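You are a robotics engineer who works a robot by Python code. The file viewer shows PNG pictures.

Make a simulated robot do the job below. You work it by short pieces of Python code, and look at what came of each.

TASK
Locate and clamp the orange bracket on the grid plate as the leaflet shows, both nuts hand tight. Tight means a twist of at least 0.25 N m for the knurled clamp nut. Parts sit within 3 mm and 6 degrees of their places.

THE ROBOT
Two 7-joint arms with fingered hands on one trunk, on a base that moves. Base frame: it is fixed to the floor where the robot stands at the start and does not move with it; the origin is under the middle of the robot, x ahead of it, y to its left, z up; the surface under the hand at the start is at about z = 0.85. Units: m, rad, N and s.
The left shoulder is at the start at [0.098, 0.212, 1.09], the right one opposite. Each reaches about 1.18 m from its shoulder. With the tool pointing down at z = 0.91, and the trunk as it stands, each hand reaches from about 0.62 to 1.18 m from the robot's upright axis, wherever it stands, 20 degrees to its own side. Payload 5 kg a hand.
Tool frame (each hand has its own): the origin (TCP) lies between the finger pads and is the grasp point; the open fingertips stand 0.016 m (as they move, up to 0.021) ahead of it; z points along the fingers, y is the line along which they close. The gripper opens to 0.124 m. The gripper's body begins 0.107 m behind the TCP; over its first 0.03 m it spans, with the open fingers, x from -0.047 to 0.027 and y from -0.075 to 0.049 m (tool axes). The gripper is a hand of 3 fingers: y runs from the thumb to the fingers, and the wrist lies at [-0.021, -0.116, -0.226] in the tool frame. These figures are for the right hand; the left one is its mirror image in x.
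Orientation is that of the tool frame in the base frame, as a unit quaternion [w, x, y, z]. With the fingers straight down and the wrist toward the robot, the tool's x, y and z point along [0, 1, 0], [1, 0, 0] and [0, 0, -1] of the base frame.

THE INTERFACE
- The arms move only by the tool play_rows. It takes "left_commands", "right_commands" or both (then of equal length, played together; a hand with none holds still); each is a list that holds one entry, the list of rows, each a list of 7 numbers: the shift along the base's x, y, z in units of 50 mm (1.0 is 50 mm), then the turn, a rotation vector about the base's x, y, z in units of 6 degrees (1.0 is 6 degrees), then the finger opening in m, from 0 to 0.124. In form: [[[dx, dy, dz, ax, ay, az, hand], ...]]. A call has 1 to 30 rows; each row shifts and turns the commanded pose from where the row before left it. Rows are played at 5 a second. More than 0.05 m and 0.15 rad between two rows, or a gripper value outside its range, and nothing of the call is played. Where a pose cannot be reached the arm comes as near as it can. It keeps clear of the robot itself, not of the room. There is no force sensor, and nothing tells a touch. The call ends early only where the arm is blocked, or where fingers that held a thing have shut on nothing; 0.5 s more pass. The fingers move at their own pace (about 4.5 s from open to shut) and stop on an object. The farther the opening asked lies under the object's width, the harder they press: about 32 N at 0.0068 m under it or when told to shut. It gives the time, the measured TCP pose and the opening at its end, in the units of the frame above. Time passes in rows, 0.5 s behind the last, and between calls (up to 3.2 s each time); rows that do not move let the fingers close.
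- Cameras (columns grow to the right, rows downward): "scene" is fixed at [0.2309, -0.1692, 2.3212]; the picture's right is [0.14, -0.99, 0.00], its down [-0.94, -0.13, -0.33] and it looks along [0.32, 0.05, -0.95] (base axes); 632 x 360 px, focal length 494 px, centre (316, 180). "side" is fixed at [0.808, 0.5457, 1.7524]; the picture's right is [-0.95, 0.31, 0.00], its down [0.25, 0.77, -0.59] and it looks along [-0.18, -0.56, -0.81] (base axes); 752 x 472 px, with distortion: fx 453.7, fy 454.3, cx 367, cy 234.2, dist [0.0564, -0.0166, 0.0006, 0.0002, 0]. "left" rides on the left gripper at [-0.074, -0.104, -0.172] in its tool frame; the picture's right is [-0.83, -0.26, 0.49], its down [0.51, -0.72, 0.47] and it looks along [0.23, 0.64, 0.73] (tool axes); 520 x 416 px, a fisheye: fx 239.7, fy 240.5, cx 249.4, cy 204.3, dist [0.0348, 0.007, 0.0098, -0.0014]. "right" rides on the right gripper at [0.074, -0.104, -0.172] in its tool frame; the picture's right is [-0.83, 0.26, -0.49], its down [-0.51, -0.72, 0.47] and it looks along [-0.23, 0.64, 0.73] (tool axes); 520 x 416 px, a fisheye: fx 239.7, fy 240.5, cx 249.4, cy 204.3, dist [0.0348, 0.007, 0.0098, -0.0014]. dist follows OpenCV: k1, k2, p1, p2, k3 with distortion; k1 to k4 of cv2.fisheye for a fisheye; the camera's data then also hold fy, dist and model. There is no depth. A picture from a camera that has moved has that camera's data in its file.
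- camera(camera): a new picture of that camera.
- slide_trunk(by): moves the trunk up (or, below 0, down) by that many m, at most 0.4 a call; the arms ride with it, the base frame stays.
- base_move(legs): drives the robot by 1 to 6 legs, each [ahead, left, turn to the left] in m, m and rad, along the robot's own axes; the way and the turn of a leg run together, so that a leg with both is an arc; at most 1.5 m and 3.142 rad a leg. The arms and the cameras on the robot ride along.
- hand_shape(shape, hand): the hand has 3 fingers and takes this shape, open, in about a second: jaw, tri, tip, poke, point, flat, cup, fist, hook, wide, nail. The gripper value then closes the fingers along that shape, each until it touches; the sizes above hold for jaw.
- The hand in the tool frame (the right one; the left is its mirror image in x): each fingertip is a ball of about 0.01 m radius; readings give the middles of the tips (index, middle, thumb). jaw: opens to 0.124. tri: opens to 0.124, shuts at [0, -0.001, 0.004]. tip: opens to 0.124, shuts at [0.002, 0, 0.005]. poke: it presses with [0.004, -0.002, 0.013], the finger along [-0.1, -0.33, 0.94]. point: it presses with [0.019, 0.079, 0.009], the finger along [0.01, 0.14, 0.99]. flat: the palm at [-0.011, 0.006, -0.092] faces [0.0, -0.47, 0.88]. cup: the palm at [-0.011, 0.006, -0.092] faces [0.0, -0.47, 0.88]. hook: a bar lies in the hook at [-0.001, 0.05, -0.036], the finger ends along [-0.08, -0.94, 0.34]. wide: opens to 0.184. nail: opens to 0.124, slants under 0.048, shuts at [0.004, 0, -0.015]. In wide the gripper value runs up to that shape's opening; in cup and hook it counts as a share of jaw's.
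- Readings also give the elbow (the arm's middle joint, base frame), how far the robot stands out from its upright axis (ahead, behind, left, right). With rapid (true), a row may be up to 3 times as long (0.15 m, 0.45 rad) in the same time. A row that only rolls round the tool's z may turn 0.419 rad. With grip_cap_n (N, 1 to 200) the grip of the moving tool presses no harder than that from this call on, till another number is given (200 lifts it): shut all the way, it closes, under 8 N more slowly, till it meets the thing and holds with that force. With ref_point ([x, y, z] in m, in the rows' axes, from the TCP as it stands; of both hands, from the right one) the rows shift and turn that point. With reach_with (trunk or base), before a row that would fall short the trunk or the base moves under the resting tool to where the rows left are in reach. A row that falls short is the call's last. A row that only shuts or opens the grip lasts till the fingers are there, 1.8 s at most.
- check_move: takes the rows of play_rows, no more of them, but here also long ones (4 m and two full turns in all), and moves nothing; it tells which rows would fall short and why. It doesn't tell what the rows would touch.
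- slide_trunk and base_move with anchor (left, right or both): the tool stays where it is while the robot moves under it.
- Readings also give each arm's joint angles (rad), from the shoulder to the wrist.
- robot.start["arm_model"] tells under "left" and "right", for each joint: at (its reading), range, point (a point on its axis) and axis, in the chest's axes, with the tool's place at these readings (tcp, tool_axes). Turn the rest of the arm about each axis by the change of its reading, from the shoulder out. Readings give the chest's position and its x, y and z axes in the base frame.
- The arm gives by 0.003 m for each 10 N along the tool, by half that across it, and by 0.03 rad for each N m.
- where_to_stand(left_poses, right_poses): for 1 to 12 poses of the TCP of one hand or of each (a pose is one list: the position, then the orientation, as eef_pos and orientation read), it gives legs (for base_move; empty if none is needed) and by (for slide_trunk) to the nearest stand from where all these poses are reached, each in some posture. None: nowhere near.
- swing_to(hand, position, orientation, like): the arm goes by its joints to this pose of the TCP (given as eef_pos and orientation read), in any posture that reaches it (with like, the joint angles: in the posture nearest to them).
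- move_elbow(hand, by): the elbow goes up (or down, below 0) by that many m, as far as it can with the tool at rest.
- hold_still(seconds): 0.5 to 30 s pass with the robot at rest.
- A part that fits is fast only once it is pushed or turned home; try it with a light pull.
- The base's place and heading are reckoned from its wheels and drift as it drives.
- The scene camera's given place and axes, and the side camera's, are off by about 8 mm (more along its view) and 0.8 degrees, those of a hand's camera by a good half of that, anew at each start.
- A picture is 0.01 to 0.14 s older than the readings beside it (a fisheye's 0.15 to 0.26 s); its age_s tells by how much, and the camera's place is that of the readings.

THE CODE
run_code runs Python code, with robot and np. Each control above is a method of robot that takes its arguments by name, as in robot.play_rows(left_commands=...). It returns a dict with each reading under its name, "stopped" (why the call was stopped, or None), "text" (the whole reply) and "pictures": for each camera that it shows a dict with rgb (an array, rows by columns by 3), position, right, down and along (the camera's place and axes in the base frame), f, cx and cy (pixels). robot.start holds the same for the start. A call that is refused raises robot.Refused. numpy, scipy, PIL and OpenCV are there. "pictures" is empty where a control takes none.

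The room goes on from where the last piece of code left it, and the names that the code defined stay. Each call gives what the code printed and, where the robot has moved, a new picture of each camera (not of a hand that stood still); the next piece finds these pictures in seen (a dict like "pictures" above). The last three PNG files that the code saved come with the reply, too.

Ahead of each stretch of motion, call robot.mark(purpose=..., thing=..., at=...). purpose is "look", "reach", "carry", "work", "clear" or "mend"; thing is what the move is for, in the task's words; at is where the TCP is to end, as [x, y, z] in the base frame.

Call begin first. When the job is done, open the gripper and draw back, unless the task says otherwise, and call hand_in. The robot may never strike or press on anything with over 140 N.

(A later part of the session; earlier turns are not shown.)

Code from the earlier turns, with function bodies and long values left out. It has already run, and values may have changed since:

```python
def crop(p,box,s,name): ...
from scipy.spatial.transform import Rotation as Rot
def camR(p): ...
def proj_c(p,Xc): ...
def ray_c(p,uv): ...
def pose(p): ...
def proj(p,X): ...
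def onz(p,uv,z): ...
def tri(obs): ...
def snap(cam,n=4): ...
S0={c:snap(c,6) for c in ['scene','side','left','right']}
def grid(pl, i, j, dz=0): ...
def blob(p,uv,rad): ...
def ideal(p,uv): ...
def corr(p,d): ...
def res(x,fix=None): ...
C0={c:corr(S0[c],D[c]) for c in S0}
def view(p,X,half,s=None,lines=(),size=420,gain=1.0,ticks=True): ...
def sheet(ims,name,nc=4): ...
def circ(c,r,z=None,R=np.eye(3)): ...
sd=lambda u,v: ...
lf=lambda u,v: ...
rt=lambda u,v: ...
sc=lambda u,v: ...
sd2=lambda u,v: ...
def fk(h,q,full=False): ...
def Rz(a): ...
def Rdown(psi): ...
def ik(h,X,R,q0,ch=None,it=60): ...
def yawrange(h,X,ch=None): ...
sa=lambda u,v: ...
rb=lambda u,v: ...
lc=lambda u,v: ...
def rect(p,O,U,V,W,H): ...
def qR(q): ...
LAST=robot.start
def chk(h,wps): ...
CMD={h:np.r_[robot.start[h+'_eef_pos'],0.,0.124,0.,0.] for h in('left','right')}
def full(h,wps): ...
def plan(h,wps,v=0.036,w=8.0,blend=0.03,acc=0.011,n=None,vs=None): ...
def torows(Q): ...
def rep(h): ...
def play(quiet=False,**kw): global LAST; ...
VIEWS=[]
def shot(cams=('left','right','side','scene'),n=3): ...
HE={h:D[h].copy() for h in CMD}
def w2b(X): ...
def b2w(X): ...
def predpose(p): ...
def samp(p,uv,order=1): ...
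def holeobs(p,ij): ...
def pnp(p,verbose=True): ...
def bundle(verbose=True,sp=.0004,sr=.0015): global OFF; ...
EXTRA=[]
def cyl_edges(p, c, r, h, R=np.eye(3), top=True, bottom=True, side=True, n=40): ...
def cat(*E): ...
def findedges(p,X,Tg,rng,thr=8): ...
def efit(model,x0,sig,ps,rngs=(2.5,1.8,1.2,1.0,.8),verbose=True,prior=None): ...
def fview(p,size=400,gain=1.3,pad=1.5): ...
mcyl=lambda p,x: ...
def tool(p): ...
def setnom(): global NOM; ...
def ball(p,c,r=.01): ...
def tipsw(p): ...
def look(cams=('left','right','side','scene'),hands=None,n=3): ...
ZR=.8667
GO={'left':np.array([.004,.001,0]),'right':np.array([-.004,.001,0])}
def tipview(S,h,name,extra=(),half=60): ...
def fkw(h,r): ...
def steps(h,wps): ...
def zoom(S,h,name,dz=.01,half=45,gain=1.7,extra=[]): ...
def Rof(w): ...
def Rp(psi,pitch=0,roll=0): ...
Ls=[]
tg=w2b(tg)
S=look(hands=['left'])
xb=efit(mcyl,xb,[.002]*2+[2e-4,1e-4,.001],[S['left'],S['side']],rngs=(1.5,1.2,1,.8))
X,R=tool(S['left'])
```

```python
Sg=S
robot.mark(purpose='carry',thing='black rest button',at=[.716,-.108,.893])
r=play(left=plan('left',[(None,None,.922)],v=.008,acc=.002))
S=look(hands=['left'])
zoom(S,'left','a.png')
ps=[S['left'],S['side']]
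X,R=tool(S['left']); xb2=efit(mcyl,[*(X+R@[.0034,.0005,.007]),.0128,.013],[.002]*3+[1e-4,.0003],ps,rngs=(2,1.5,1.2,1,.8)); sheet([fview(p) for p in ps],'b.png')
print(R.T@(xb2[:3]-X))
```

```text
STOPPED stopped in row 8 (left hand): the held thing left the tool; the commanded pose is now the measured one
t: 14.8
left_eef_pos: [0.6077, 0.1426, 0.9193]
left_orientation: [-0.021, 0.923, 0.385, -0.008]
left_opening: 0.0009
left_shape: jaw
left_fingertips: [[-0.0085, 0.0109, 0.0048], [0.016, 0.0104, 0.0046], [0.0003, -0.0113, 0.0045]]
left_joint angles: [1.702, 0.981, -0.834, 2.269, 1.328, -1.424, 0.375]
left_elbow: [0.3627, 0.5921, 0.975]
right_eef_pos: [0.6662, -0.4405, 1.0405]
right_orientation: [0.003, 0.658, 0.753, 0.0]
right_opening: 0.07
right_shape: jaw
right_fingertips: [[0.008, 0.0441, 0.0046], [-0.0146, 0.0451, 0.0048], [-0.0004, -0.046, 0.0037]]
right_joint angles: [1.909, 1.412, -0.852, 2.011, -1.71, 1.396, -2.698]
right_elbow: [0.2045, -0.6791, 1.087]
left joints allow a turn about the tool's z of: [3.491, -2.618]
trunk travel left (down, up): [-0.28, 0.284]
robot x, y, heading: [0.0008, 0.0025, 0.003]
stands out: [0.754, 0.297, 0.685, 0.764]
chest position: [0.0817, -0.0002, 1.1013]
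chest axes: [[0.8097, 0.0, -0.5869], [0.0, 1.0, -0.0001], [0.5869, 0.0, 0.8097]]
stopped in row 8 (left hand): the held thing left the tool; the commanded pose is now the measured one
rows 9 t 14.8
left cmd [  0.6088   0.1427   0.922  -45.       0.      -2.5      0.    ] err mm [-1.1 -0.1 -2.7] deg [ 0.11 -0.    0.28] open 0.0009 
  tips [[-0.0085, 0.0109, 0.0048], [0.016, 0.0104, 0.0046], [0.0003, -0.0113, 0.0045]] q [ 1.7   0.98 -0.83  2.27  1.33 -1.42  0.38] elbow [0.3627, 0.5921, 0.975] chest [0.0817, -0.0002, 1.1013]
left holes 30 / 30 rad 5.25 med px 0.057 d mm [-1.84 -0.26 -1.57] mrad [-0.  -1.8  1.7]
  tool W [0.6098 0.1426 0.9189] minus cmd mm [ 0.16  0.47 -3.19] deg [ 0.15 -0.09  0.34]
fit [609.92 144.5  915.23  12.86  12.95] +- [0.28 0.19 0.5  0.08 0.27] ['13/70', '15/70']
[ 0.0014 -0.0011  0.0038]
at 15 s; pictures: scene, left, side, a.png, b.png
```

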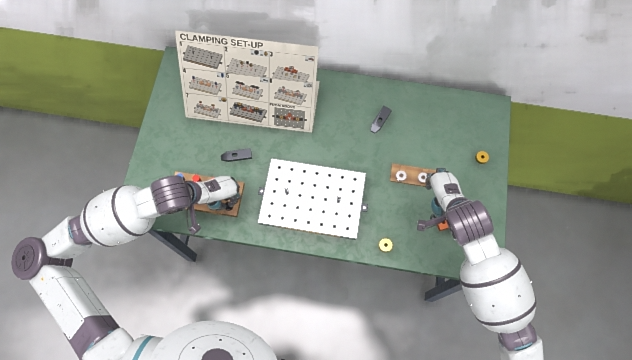

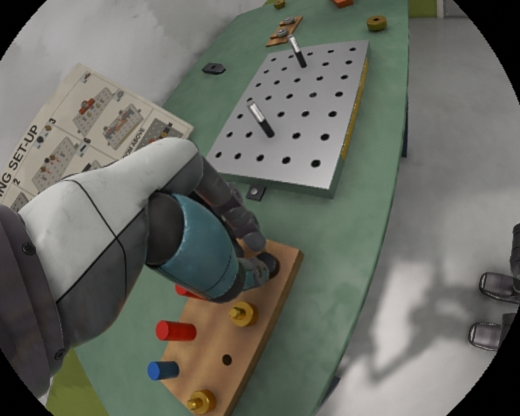

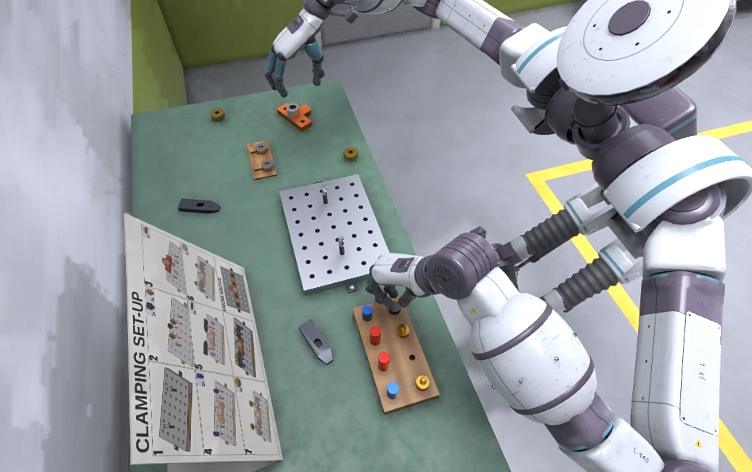

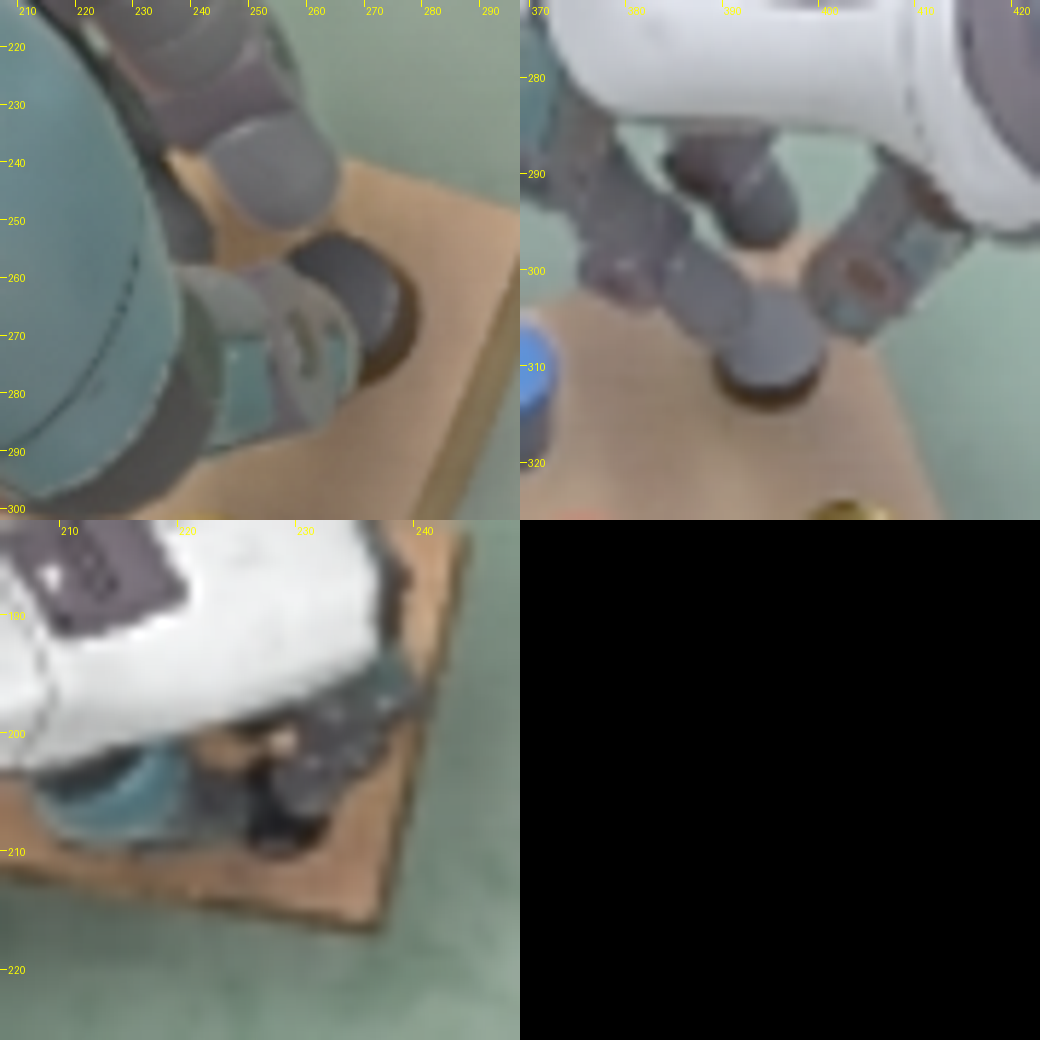

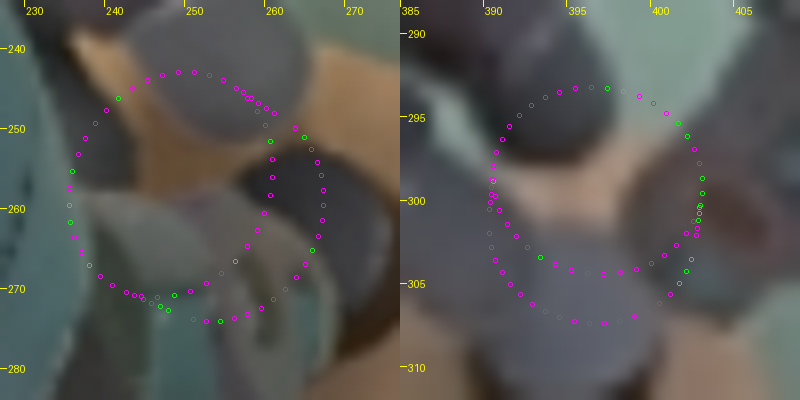

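```python
def resync(h):
    R=qR(LAST[h+'_orientation']); CMD[h][:3]=LAST[h+'_eef_pos']
CMD['left'][:3]=w2b(tool(S['left'])[0]); S['left']['cmd']=CMD['left'].copy()
def ball_edges(p,c,r,a0=0,a1=360,n=24):
    Rc,T=pose(p); d=c-T; d/=np.linalg.norm(d); a=Rc[:,0]-d*(d@Rc[:,0]); a/=np.linalg.norm(a); b=np.cross(d,a); t=np.radians(np.linspace(a0,a1,n))[:,None]
    return c+r*(a*np.cos(t)+b*np.sin(t)),-a*np.sin(t)+b*np.cos(t)
ims=[]
for k in (1,2,4,5,6,7,8):
    V=VIEWS[k]; X,R=tool(V['left']); t=V['left']['tips'][0]
    ps=[V['left'],V['side']]
    x=efit(lambda p,x:ball_edges(p,x[:3],x[3],*{'left':(-25,140),'side':(-35,130)}[p['cam']]),[*(X+R@(t+[.001,-.001,.004])),.0086],[.003]*3+[.0003],ps,verbose=False)
    print(k,'W',x[:3],'r',x[3].round(4),'tool',R.T@(x[:3]-X),'read',t,'diff',(R.T@(x[:3]-X)-t)*1e3); ims+=[fview(p,330,2,2.2) for p in ps]
sheet(ims,'a.png',4)
X=tool(Sg['left'])[0]
sheet([view(Sg[c],X-[0,0,.008],hf,size=750,gain=g) for c,hf,g in(('left',40,2.2),('side',22,2.2),('scene',16,2))],'b.png',2)
```

```text
1 W [0.6278 0.1132 0.9427] r 0.0088 tool [-0.0083  0.0312  0.0076] read [-0.0076  0.031   0.0045] diff [-0.7264  0.2188  3.0592]
2 W [0.6251 0.1162 0.8774] r 0.009 tool [-0.0074  0.0279  0.009 ] read [-0.0074  0.0302  0.0049] diff [ 0.0445 -2.3357  4.073 ]
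4 W [0.6117 0.1283 0.9138] r 0.0088 tool [-0.0079  0.0103  0.0083] read [-0.008   0.0139  0.0054] diff [ 0.0788 -3.5981  2.8763]
5 W [0.6236 0.1194 0.8804] r 0.009 tool [-0.0069  0.0281  0.011 ] read [-0.0082  0.0286  0.0055] diff [ 1.3226 -0.5094  5.5294]
6 W [0.6239 0.1184 0.8777] r 0.0091 tool [-0.007   0.0264  0.0089] read [-0.0082  0.0286  0.0055] diff [ 1.1688 -2.1583  3.4457]
7 W [0.6141 0.1231 0.8779] r 0.0073 tool [-0.01    0.0165  0.0093] read [-0.0092  0.0192  0.0045] diff [-0.8187 -2.7243  4.8434]
8 W [0.611  0.1291 0.91  ] r 0.0085 tool [-0.0088  0.0107  0.0085] read [-0.0085  0.0109  0.0048] diff [-0.2956 -0.2346  3.6729]
at 15 s; pictures: a.png, b.png
```

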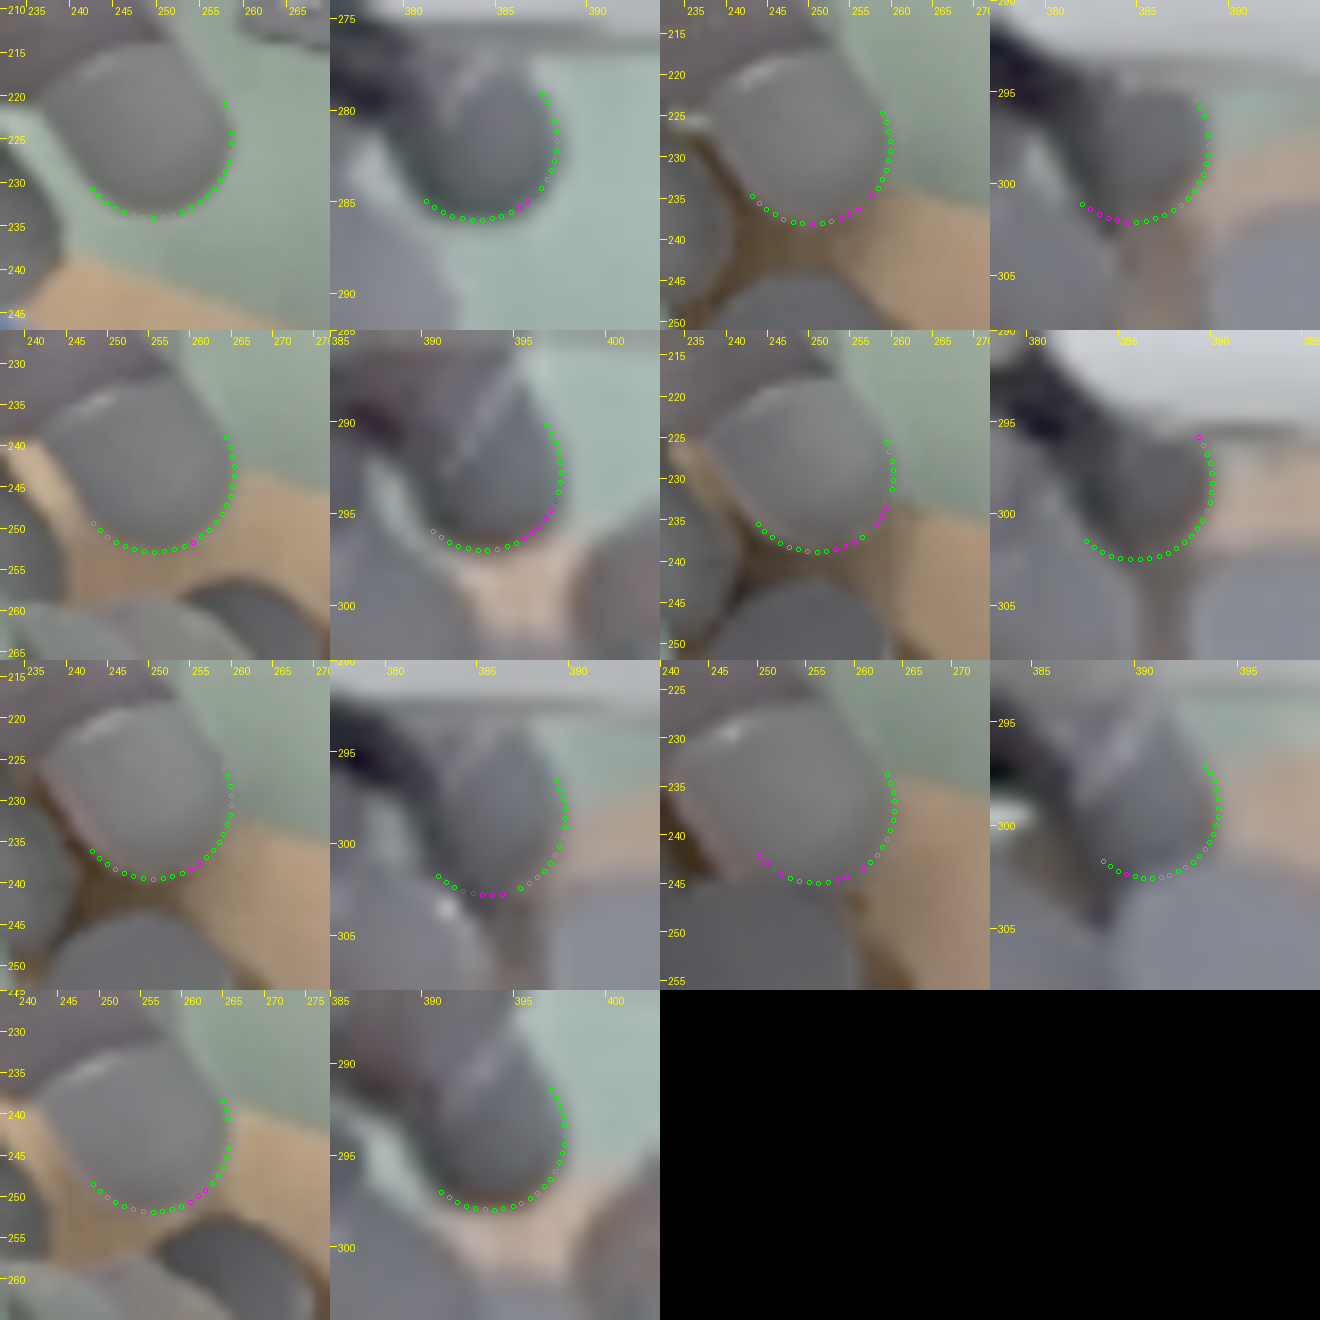

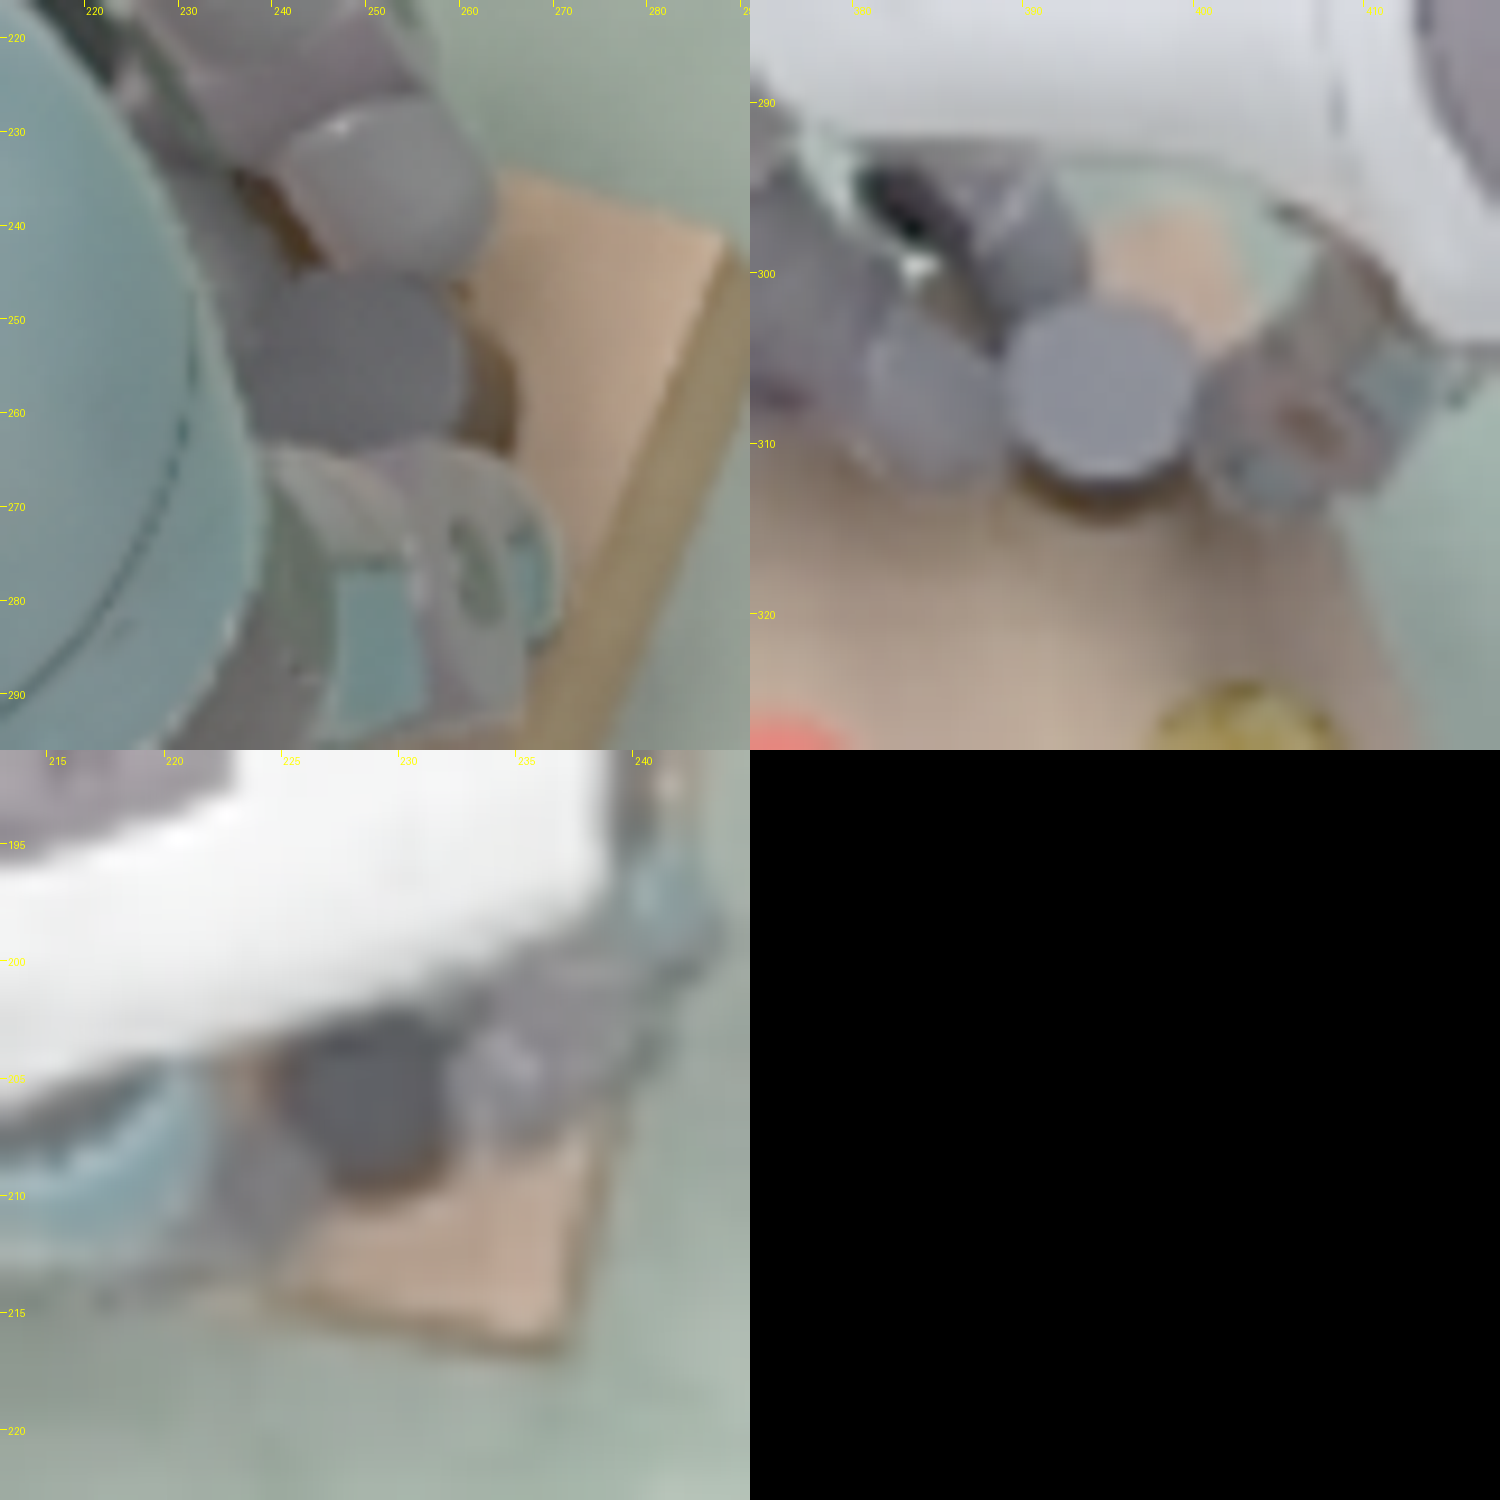

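```python
ims=[]
for k in (1,2,4,5,6,8):
    V=VIEWS[k]; X,R=tool(V['left']); t=V['left']['tips'][2]
    ps=[V['left'],V['side']]
    x=efit(lambda p,x:ball_edges(p,x[:3],x[3],*{'left':(-55,30),'side':(115,215)}[p['cam']]),[*(X+R@(t+[.000,-.001,.005])),.0098],[.003]*3+[.0003],ps,verbose=False)
    print(k,'W',x[:3],'r',x[3].round(4),'tool',R.T@(x[:3]-X),'read',t,'diff',(R.T@(x[:3]-X)-t)*1e3); ims+=[fview(p,400,2,2.4) for p in ps]
sheet(ims,'a.png',4)
ims=[]
for V,h,c,hf in ((VIEWS[0],'left','left',30),(VIEWS[0],'right','right',30),(VIEWS[1],'right','side',14),(VIEWS[0],'right','side',14)):
    p=V[c]; pnp(p,False); X,R=tool(V[h]); t=X+R@(V[h]['tips'][2]+[0,0,.0036]); ims.append(view(p,t,hf,size=500,gain=1.8,lines=[ball(p,t,.0098)]))
for V,c in ((VIEWS[1],'side'),(VIEWS[2],'right')):
    X,R=tool(V['right']); t=X+R@(VIEWS[2]['right']['tips'][0]+[0,0,.0036]); ims.append(view(V[c],t,14 if c=='side' else 25,size=500,gain=1.8,lines=[ball(V[c],t,.009)]))
sheet(ims,'b.png',3)
```

```text
1 W [0.5859 0.1665 0.9432] r 0.0101 tool [-0.0001 -0.0361  0.0074] read [ 0.0001 -0.0337  0.0034] diff [-0.1765 -2.4001  4.0416]
2 W [0.5865 0.1648 0.8793] r 0.0099 tool [-0.     -0.0338  0.007 ] read [ 0.0004 -0.0323  0.0029] diff [-0.4431 -1.5475  4.1258]
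4 W [0.5996 0.1507 0.9145] r 0.0098 tool [-0.0005 -0.014   0.0076] read [ 0.0004 -0.0137  0.0027] diff [-0.9374 -0.3496  4.9313]
5 W [0.5868 0.1658 0.8789] r 0.0097 tool [ 0.0002 -0.0307  0.0078] read [ 0.0002 -0.0295  0.003 ] diff [ 0.0224 -1.2218  4.7534]
6 W [0.5867 0.164  0.8812] r 0.0096 tool [-0.0008 -0.0322  0.0082] read [ 0.     -0.031   0.0049] diff [-0.7895 -1.2246  3.3377]
8 W [0.5992 0.153  0.9122] r 0.0099 tool [-0.0001 -0.0145  0.0074] read [ 0.0003 -0.0113  0.0045] diff [-0.4276 -3.2127  2.9287]
at 15 s; pictures: a.png, b.png
```

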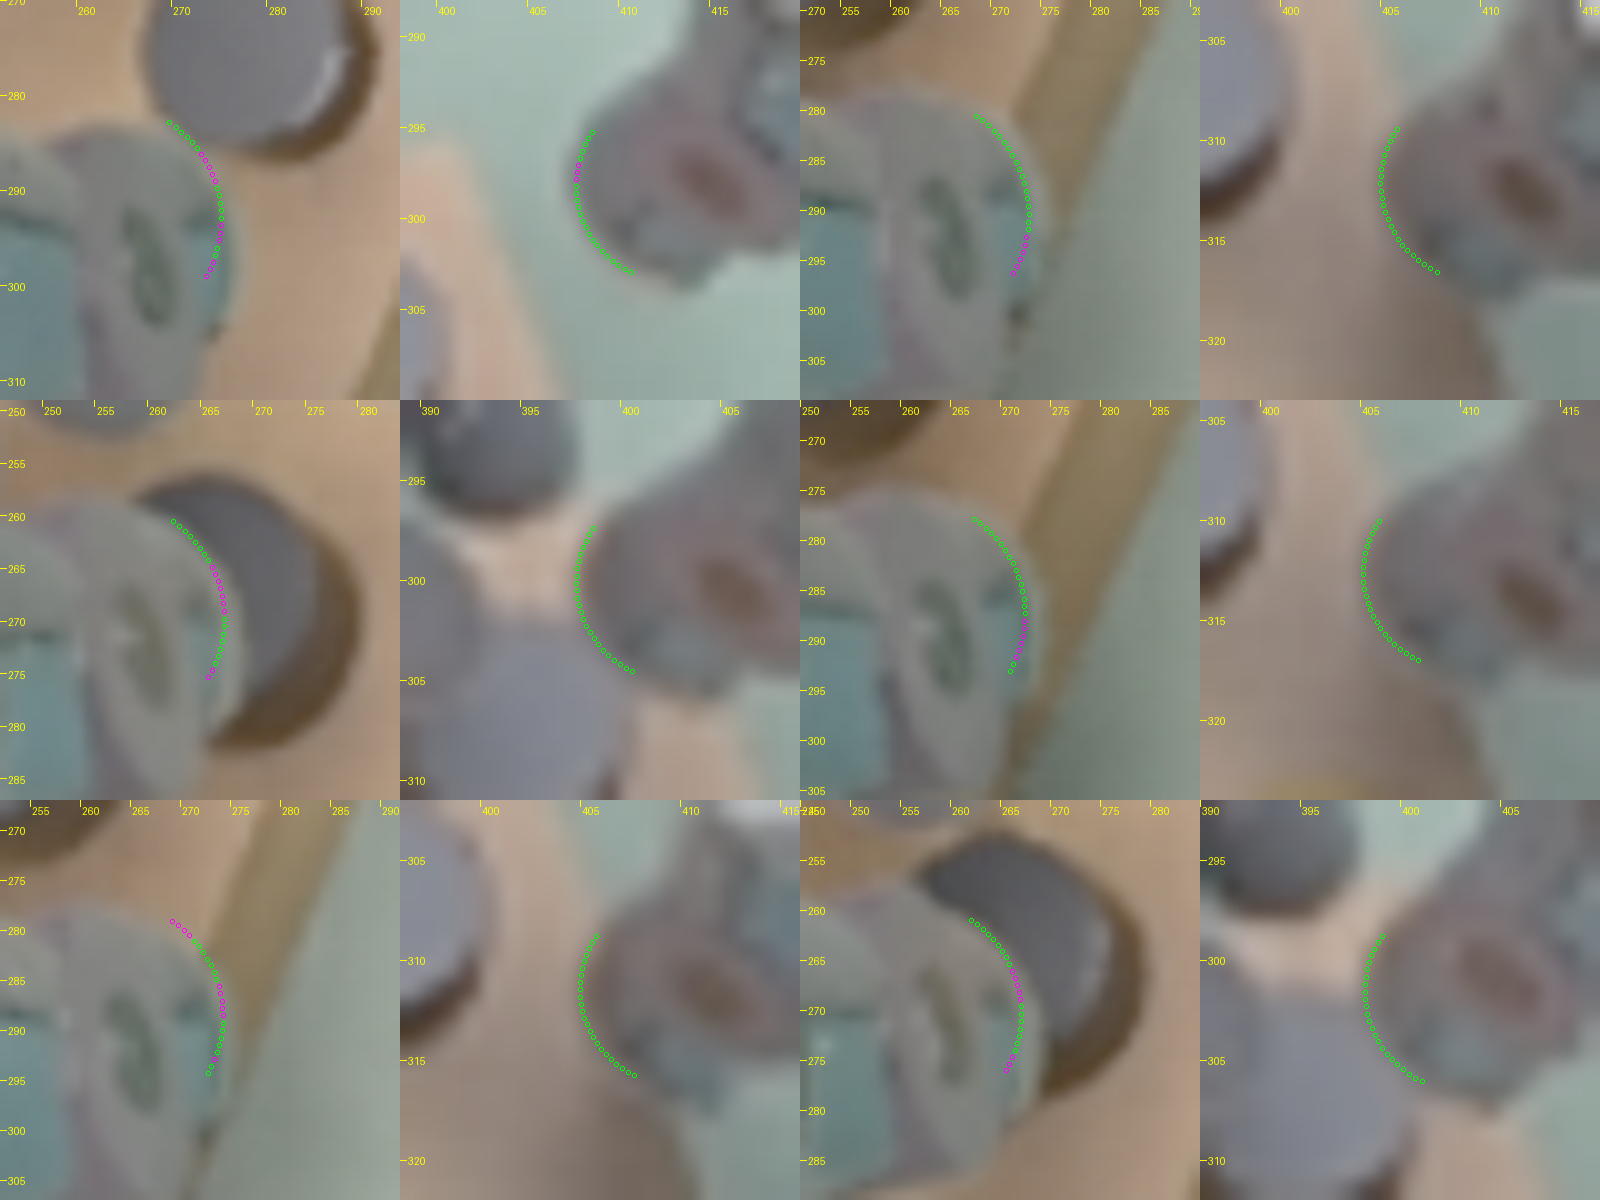

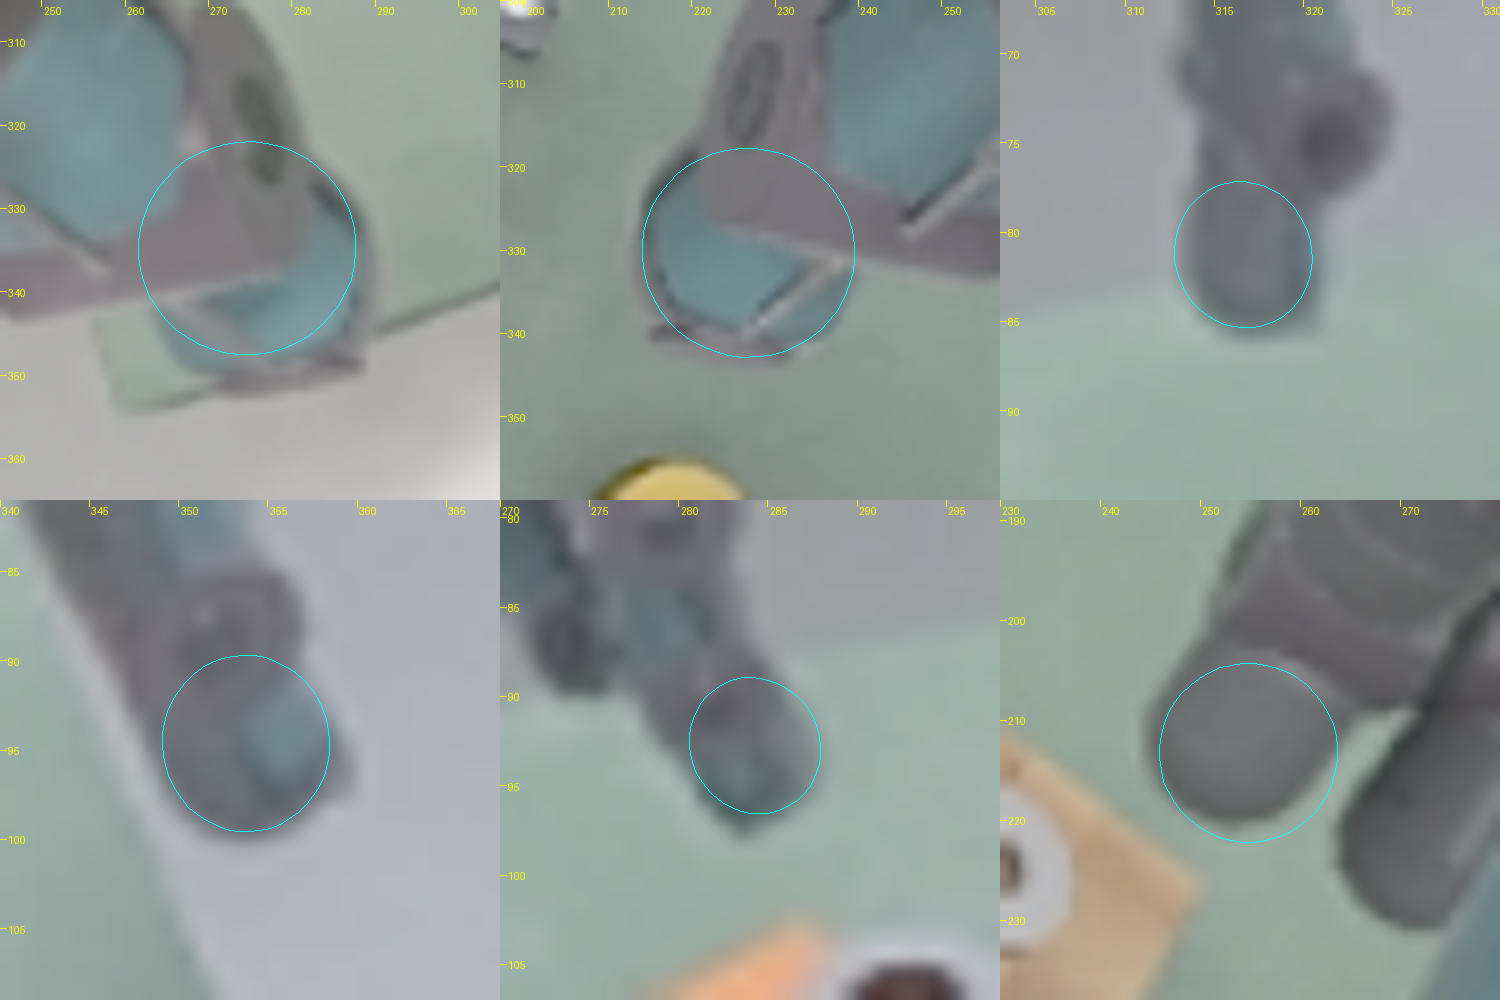

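```python
def tcp_in_cam(h,he,d=np.zeros(3)):
    Rn,Tn=NOM[h]; return (Rn@Rot.from_rotvec(he[3:]).as_matrix()).T@(d-Tn-Rn@he[:3])
PC={'left':tcp_in_cam('left',HE['left'],np.array([-.0002,-.0015,.0038]))}
EXTRA[:]=[lambda x:(tcp_in_cam('left',x[4:10])-PC['left'])/.0003]
bundle(1,sp=.0009,sr=.003)
for k,V in enumerate(VIEWS): print(k,tool(V['left'])[0],(tool(V['left'])[0]-V['left']['cmd'][:3])*1e3)
ERR={'left':tool(S['left'])[0]-CMD['left'][:3]}
GO['left']=np.array([.0037,.0023,.004])
HB=np.array([.61255,.1431])
tg=np.r_[HB,0]-Rp(-45,.5)@GO['left']; tg[2]=tool(VIEWS[2]['left'])[0][2]-.0003; print('W target',tg); tg=tg-ERR['left']
Q=plan('left',[(*tg,-45,.034,.5)],v=.006,acc=.002); Q[1:,4]=.034
robot.mark(purpose='mend',thing='black rest button',at=list(map(float,tg)))
play(left=Q)
S=look(hands=['left']); zoom(S,'left','a.png')
xb=efit(mcyl,xb,[.002]*2+[2e-4,1e-4,.001],[S['left'],S['side']],rngs=(1.5,1.2,1,.8)); X,R=tool(S['left']); print('button in tool',R.T@(xb[:3]-X),'hole',R.T@(np.r_[HB,xb[2]]-X))
```

```text
off [ 0.37 -0.18  3.75 -0.18] +- [0.85 0.5  0.46 2.79]
L [-4.47 -2.89  1.73  0.25  1.    2.4 ] +- [0.41 0.45 0.3  1.75 1.69 2.25]
R [ 3.8  -1.61 -3.63 -6.36 -1.49  0.41] +- [1.02 1.18 1.11 2.47 2.43 2.75]
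view noise rms [0.58 0.48 0.78 1.48 2.18 0.83]
0 [0.5663 0.3167 1.1631] [ 0.1522  1.1568 -5.4893]
1 [0.6104 0.142  0.9467] [-0.5773  1.0137 -3.2801]
2 [0.6094 0.1419 0.8827] [ 0.2725 -0.3017  1.2213]
3 [0.6088 0.143  0.8836] [-0.3551  0.8053 -3.7334]
4 [0.6088 0.1421 0.9184] [-0.1086  0.5608 -3.6376]
5 [0.607  0.1452 0.8853] [-0.8914  1.0578  2.0653]
6 [0.6091 0.1427 0.8842] [ 0.3665 -0.018  -0.1428]
7 [0.6085 0.1425 0.8843] [-0.291  -0.1822 -0.991 ]
8 [0.6086 0.1436 0.9153] [-0.3153  0.4477 -3.5165]
W target [0.6083 0.1421 0.8824]
rows 9 t 17.1
left cmd [  0.6086   0.1417   0.8859 -45.       0.034    0.5      0.    ] err mm [0.9 0.1 1.2] deg [-0.09 -0.08  0.28] open 0.0312 
  tips [[-0.0089, 0.0263, 0.005], [0.0166, 0.0266, 0.0052], [-0.0003, -0.0275, 0.0039]] q [ 1.61  1.02 -0.83  2.3   1.25 -1.32  0.36] elbow [0.3382, 0.604, 0.9601] chest [0.0818, -0.0003, 1.1013]
left holes 29 / 30 rad 5.19 med px 0.068 d mm [-1.72 -0.55  1.49] mrad [-0.3  1.5  0.5]
  tool W [0.6082 0.1418 0.8846] minus cmd mm [-0.   -0.01  2.48] deg [ 0.05 -0.19  0.33]
fit [611.83 143.77 880.9   12.78  12.55] +- [0.11 0.09 0.15 0.06 0.28] ['41/70', '65/70']
button in tool [0.0039 0.0012 0.0037] hole [0.004  0.0022 0.0037]
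at 17 s; pictures: scene, left, side, a.png
```

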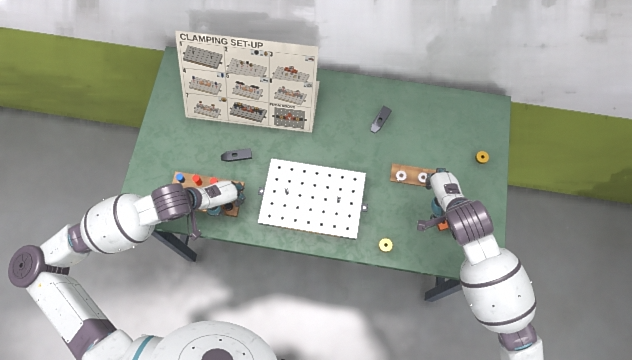

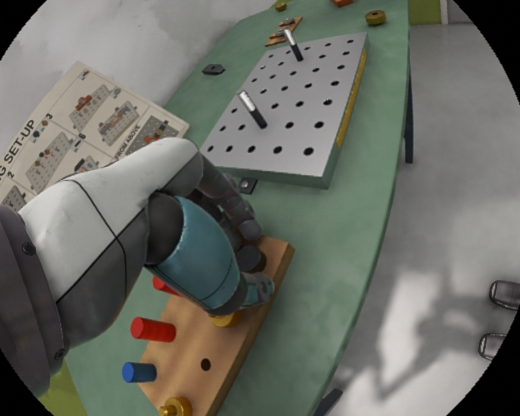

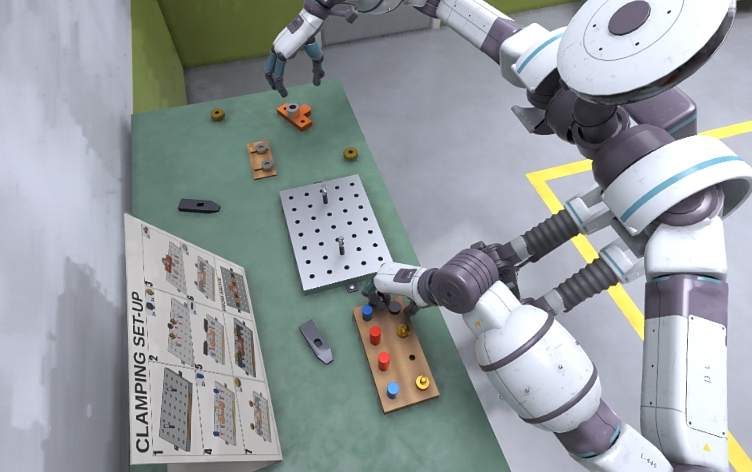

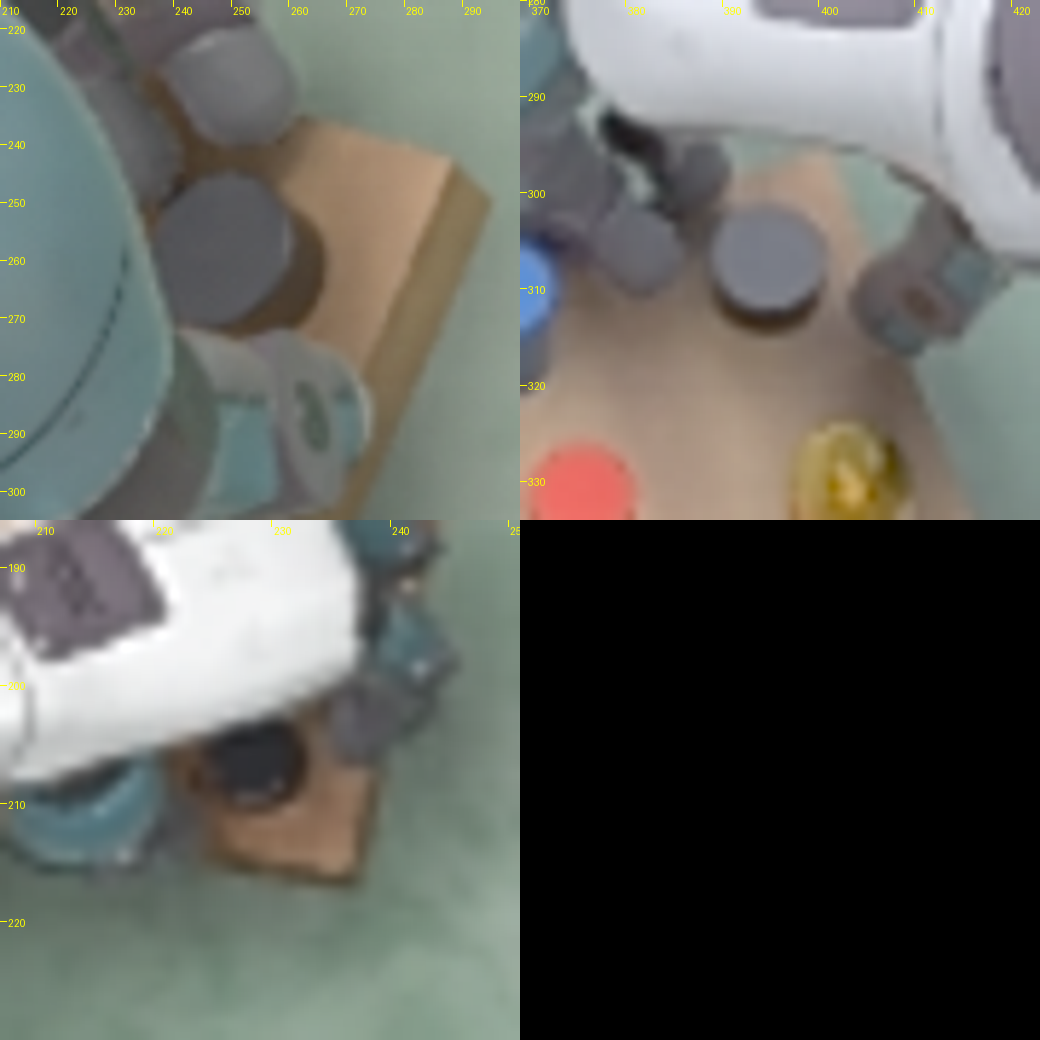

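```python
robot.mark(purpose='mend',thing='black rest button',at=[.6086,.1417,.8852])
play(left=steps('left',[(None,None,.8852,None,0.)]+[(None,)*5]*6),grip_cap_n=16)
S=look(hands=['left']); zoom(S,'left','a.png')
xb=efit(mcyl,xb,[.002]*2+[1e-3,1e-4,.001],[S['left'],S['side']],rngs=(1.5,1.2,1,.8)); X,R=tool(S['left']); print('button in tool',R.T@(xb[:3]-X),'hole',R.T@(np.r_[HB,xb[2]]-X))
def line_edges(a,b,n=15):
    t=np.linspace(.1,.9,n)[:,None]; return a+(b-a)*t,np.tile((b-a)/np.linalg.norm(b-a),(n,1))
def mrack(p,x):
    R=Rz(np.degrees(x[3])); c=[x[:3]+R@[a*x[4],b*x[5],0] for a,b in((-1,-1),(-1,1),(1,1),(1,-1))]
    return cat(*[line_edges(c[i],c[(i+1)%4]) for i in range(4)])
RACK=efit(mrack,[.6437,.2248,.8665,-.015,.055,.11],[.003,.003,.003,.03,.003,.003],[VIEWS[1]['left'],S0['left'],C0['side'],C0['scene'],S0['right']],rngs=(1.2,1,.8))
```

```text
rows 7 t 19.4
left cmd [  0.6086   0.1417   0.8852 -45.       0.       0.5      0.    ] err mm [0.6 0.2 1.9] deg [ 0.02 -0.03  0.28] open 0.0172 
  tips [[-0.0092, 0.0179, 0.0055], [0.0157, 0.0189, 0.0042], [0.0005, -0.0181, 0.0022]] q [ 1.61  1.02 -0.83  2.3   1.25 -1.32  0.36] elbow [0.3382, 0.604, 0.9601] chest [0.0817, -0.0003, 1.1013]
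left holes 29 / 29 rad 5.23 med px 0.058 d mm [-1.27 -0.56  0.5 ] mrad [-0.6  1.4  0.5]
  tool W [0.6084 0.142  0.8836] minus cmd mm [0.22 0.16 2.15] deg [ 0.1  -0.15  0.34]
fit [612.11 143.56 880.71  12.72  12.42] +- [0.15 0.11 0.23 0.06 0.33] ['26/70', '54/70']
button in tool [0.0037 0.0015 0.0029] hole [0.0037 0.0022 0.0029]
fit [643.89 225.02 866.77 -15.09  55.06 110.  ] +- [0.08 0.07 0.14 1.11 0.07 0.07] ['43/60', '55/60', '60/60', '60/60', '24/60']
at 19 s; pictures: scene, left, side, a.png
```

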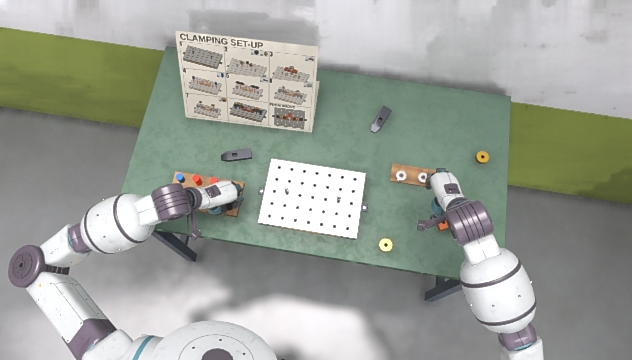

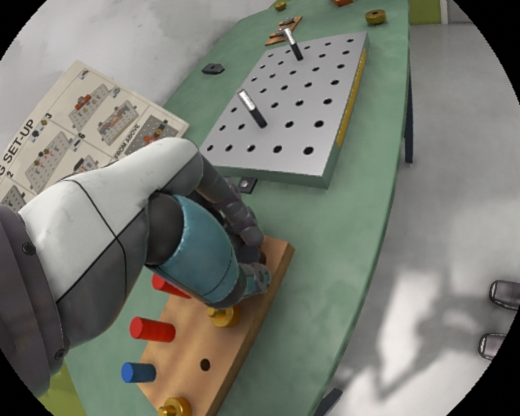

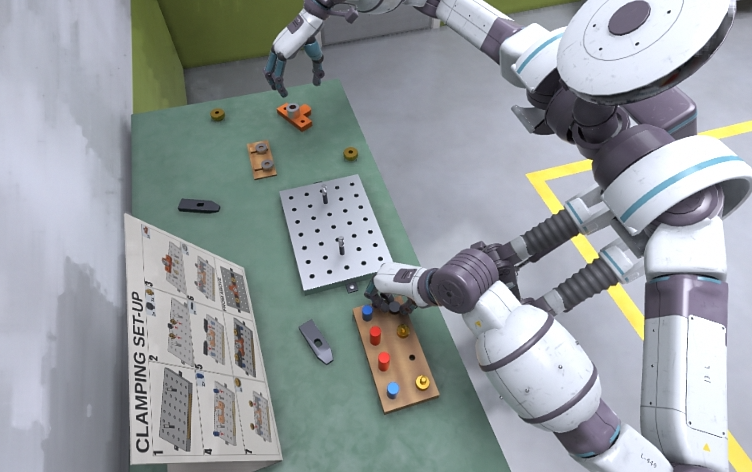

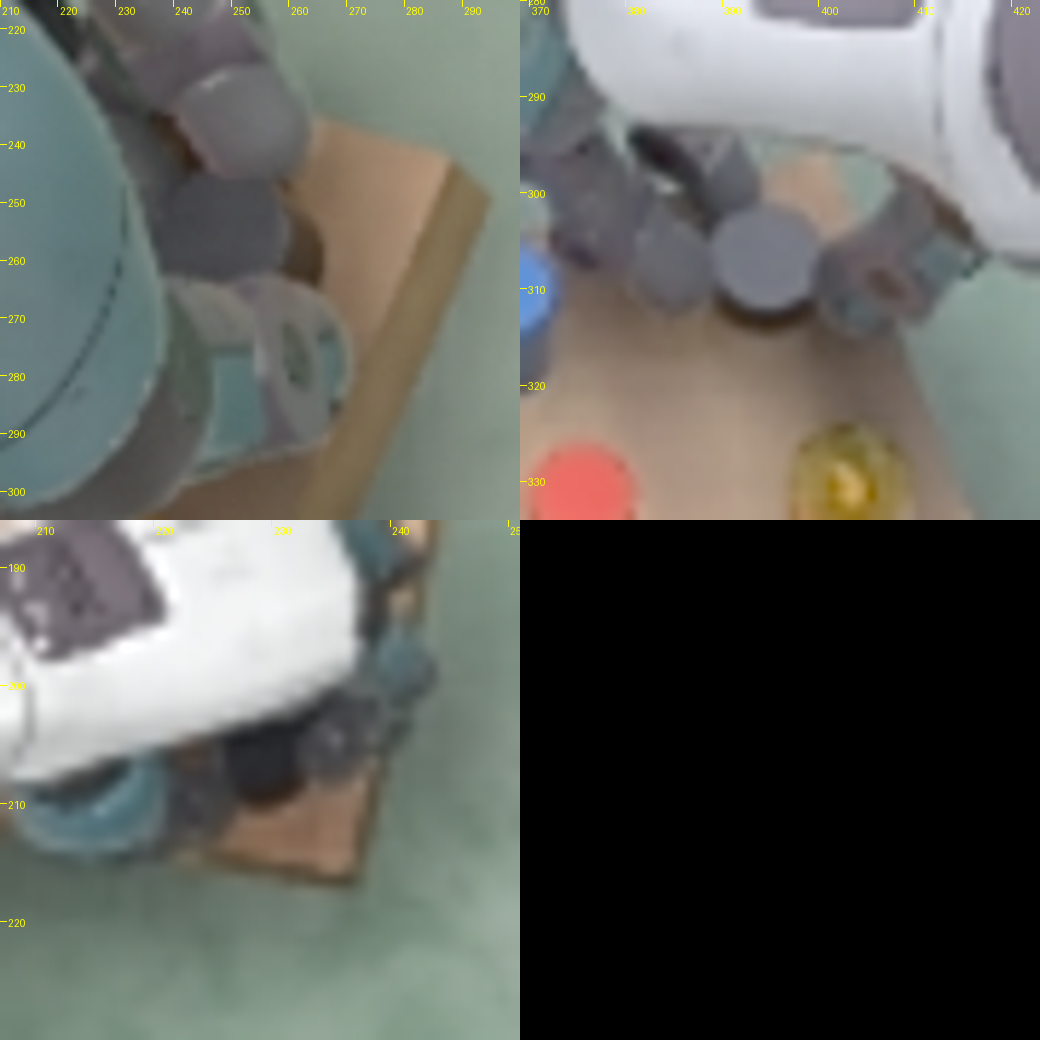

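```python
Sg=S
robot.mark(purpose='carry',thing='black rest button',at=[.716,-.108,.893])
play(left=steps('left',[(.6090,.1412,.8872),(.6091,.1411,.8895),(None,None,.892)]))
S=look(hands=['left']); zoom(S,'left','a.png')
X,R=tool(S['left']); ps=[S['left'],S['side']]
x=efit(mcyl,[*(X+R@[.0037,.0015,.004]),*xb[3:]],[.002]*2+[3e-3,1e-4,.0003],ps,rngs=(1.5,1.2,1,.8)); print('button in tool',R.T@(x[:3]-X)); sheet([fview(p) for p in ps],'b.png')
```

```text
rows 3 t 20.3
left cmd [  0.6091   0.1411   0.892  -45.       0.       0.5      0.    ] err mm [ 0.   0.  -0.4] deg [ 0.06 -0.14  0.28] open 0.0173 
  tips [[-0.0092, 0.0179, 0.0055], [0.0163, 0.0175, 0.0048], [0.0005, -0.0181, 0.0022]] q [ 1.62  1.01 -0.83  2.3   1.26 -1.33  0.37] elbow [0.3424, 0.6016, 0.9585] chest [0.0818, -0.0003, 1.1013]
left holes 30 / 30 rad 5.23 med px 0.054 d mm [-0.01  0.31 -1.05] mrad [-0.3 -0.4 -0.4]
  tool W [0.6086 0.1412 0.8879] minus cmd mm [-0.06 -0.04 -0.33] deg [ 0.1  -0.14  0.31]
fit [612.03 142.7  885.53  12.64  12.35] +- [0.15 0.12 0.24 0.07 0.24] ['26/70', '51/70']
button in tool [0.0034 0.0014 0.0024]
at 20 s; pictures: scene, left, side, a.png, b.png
```

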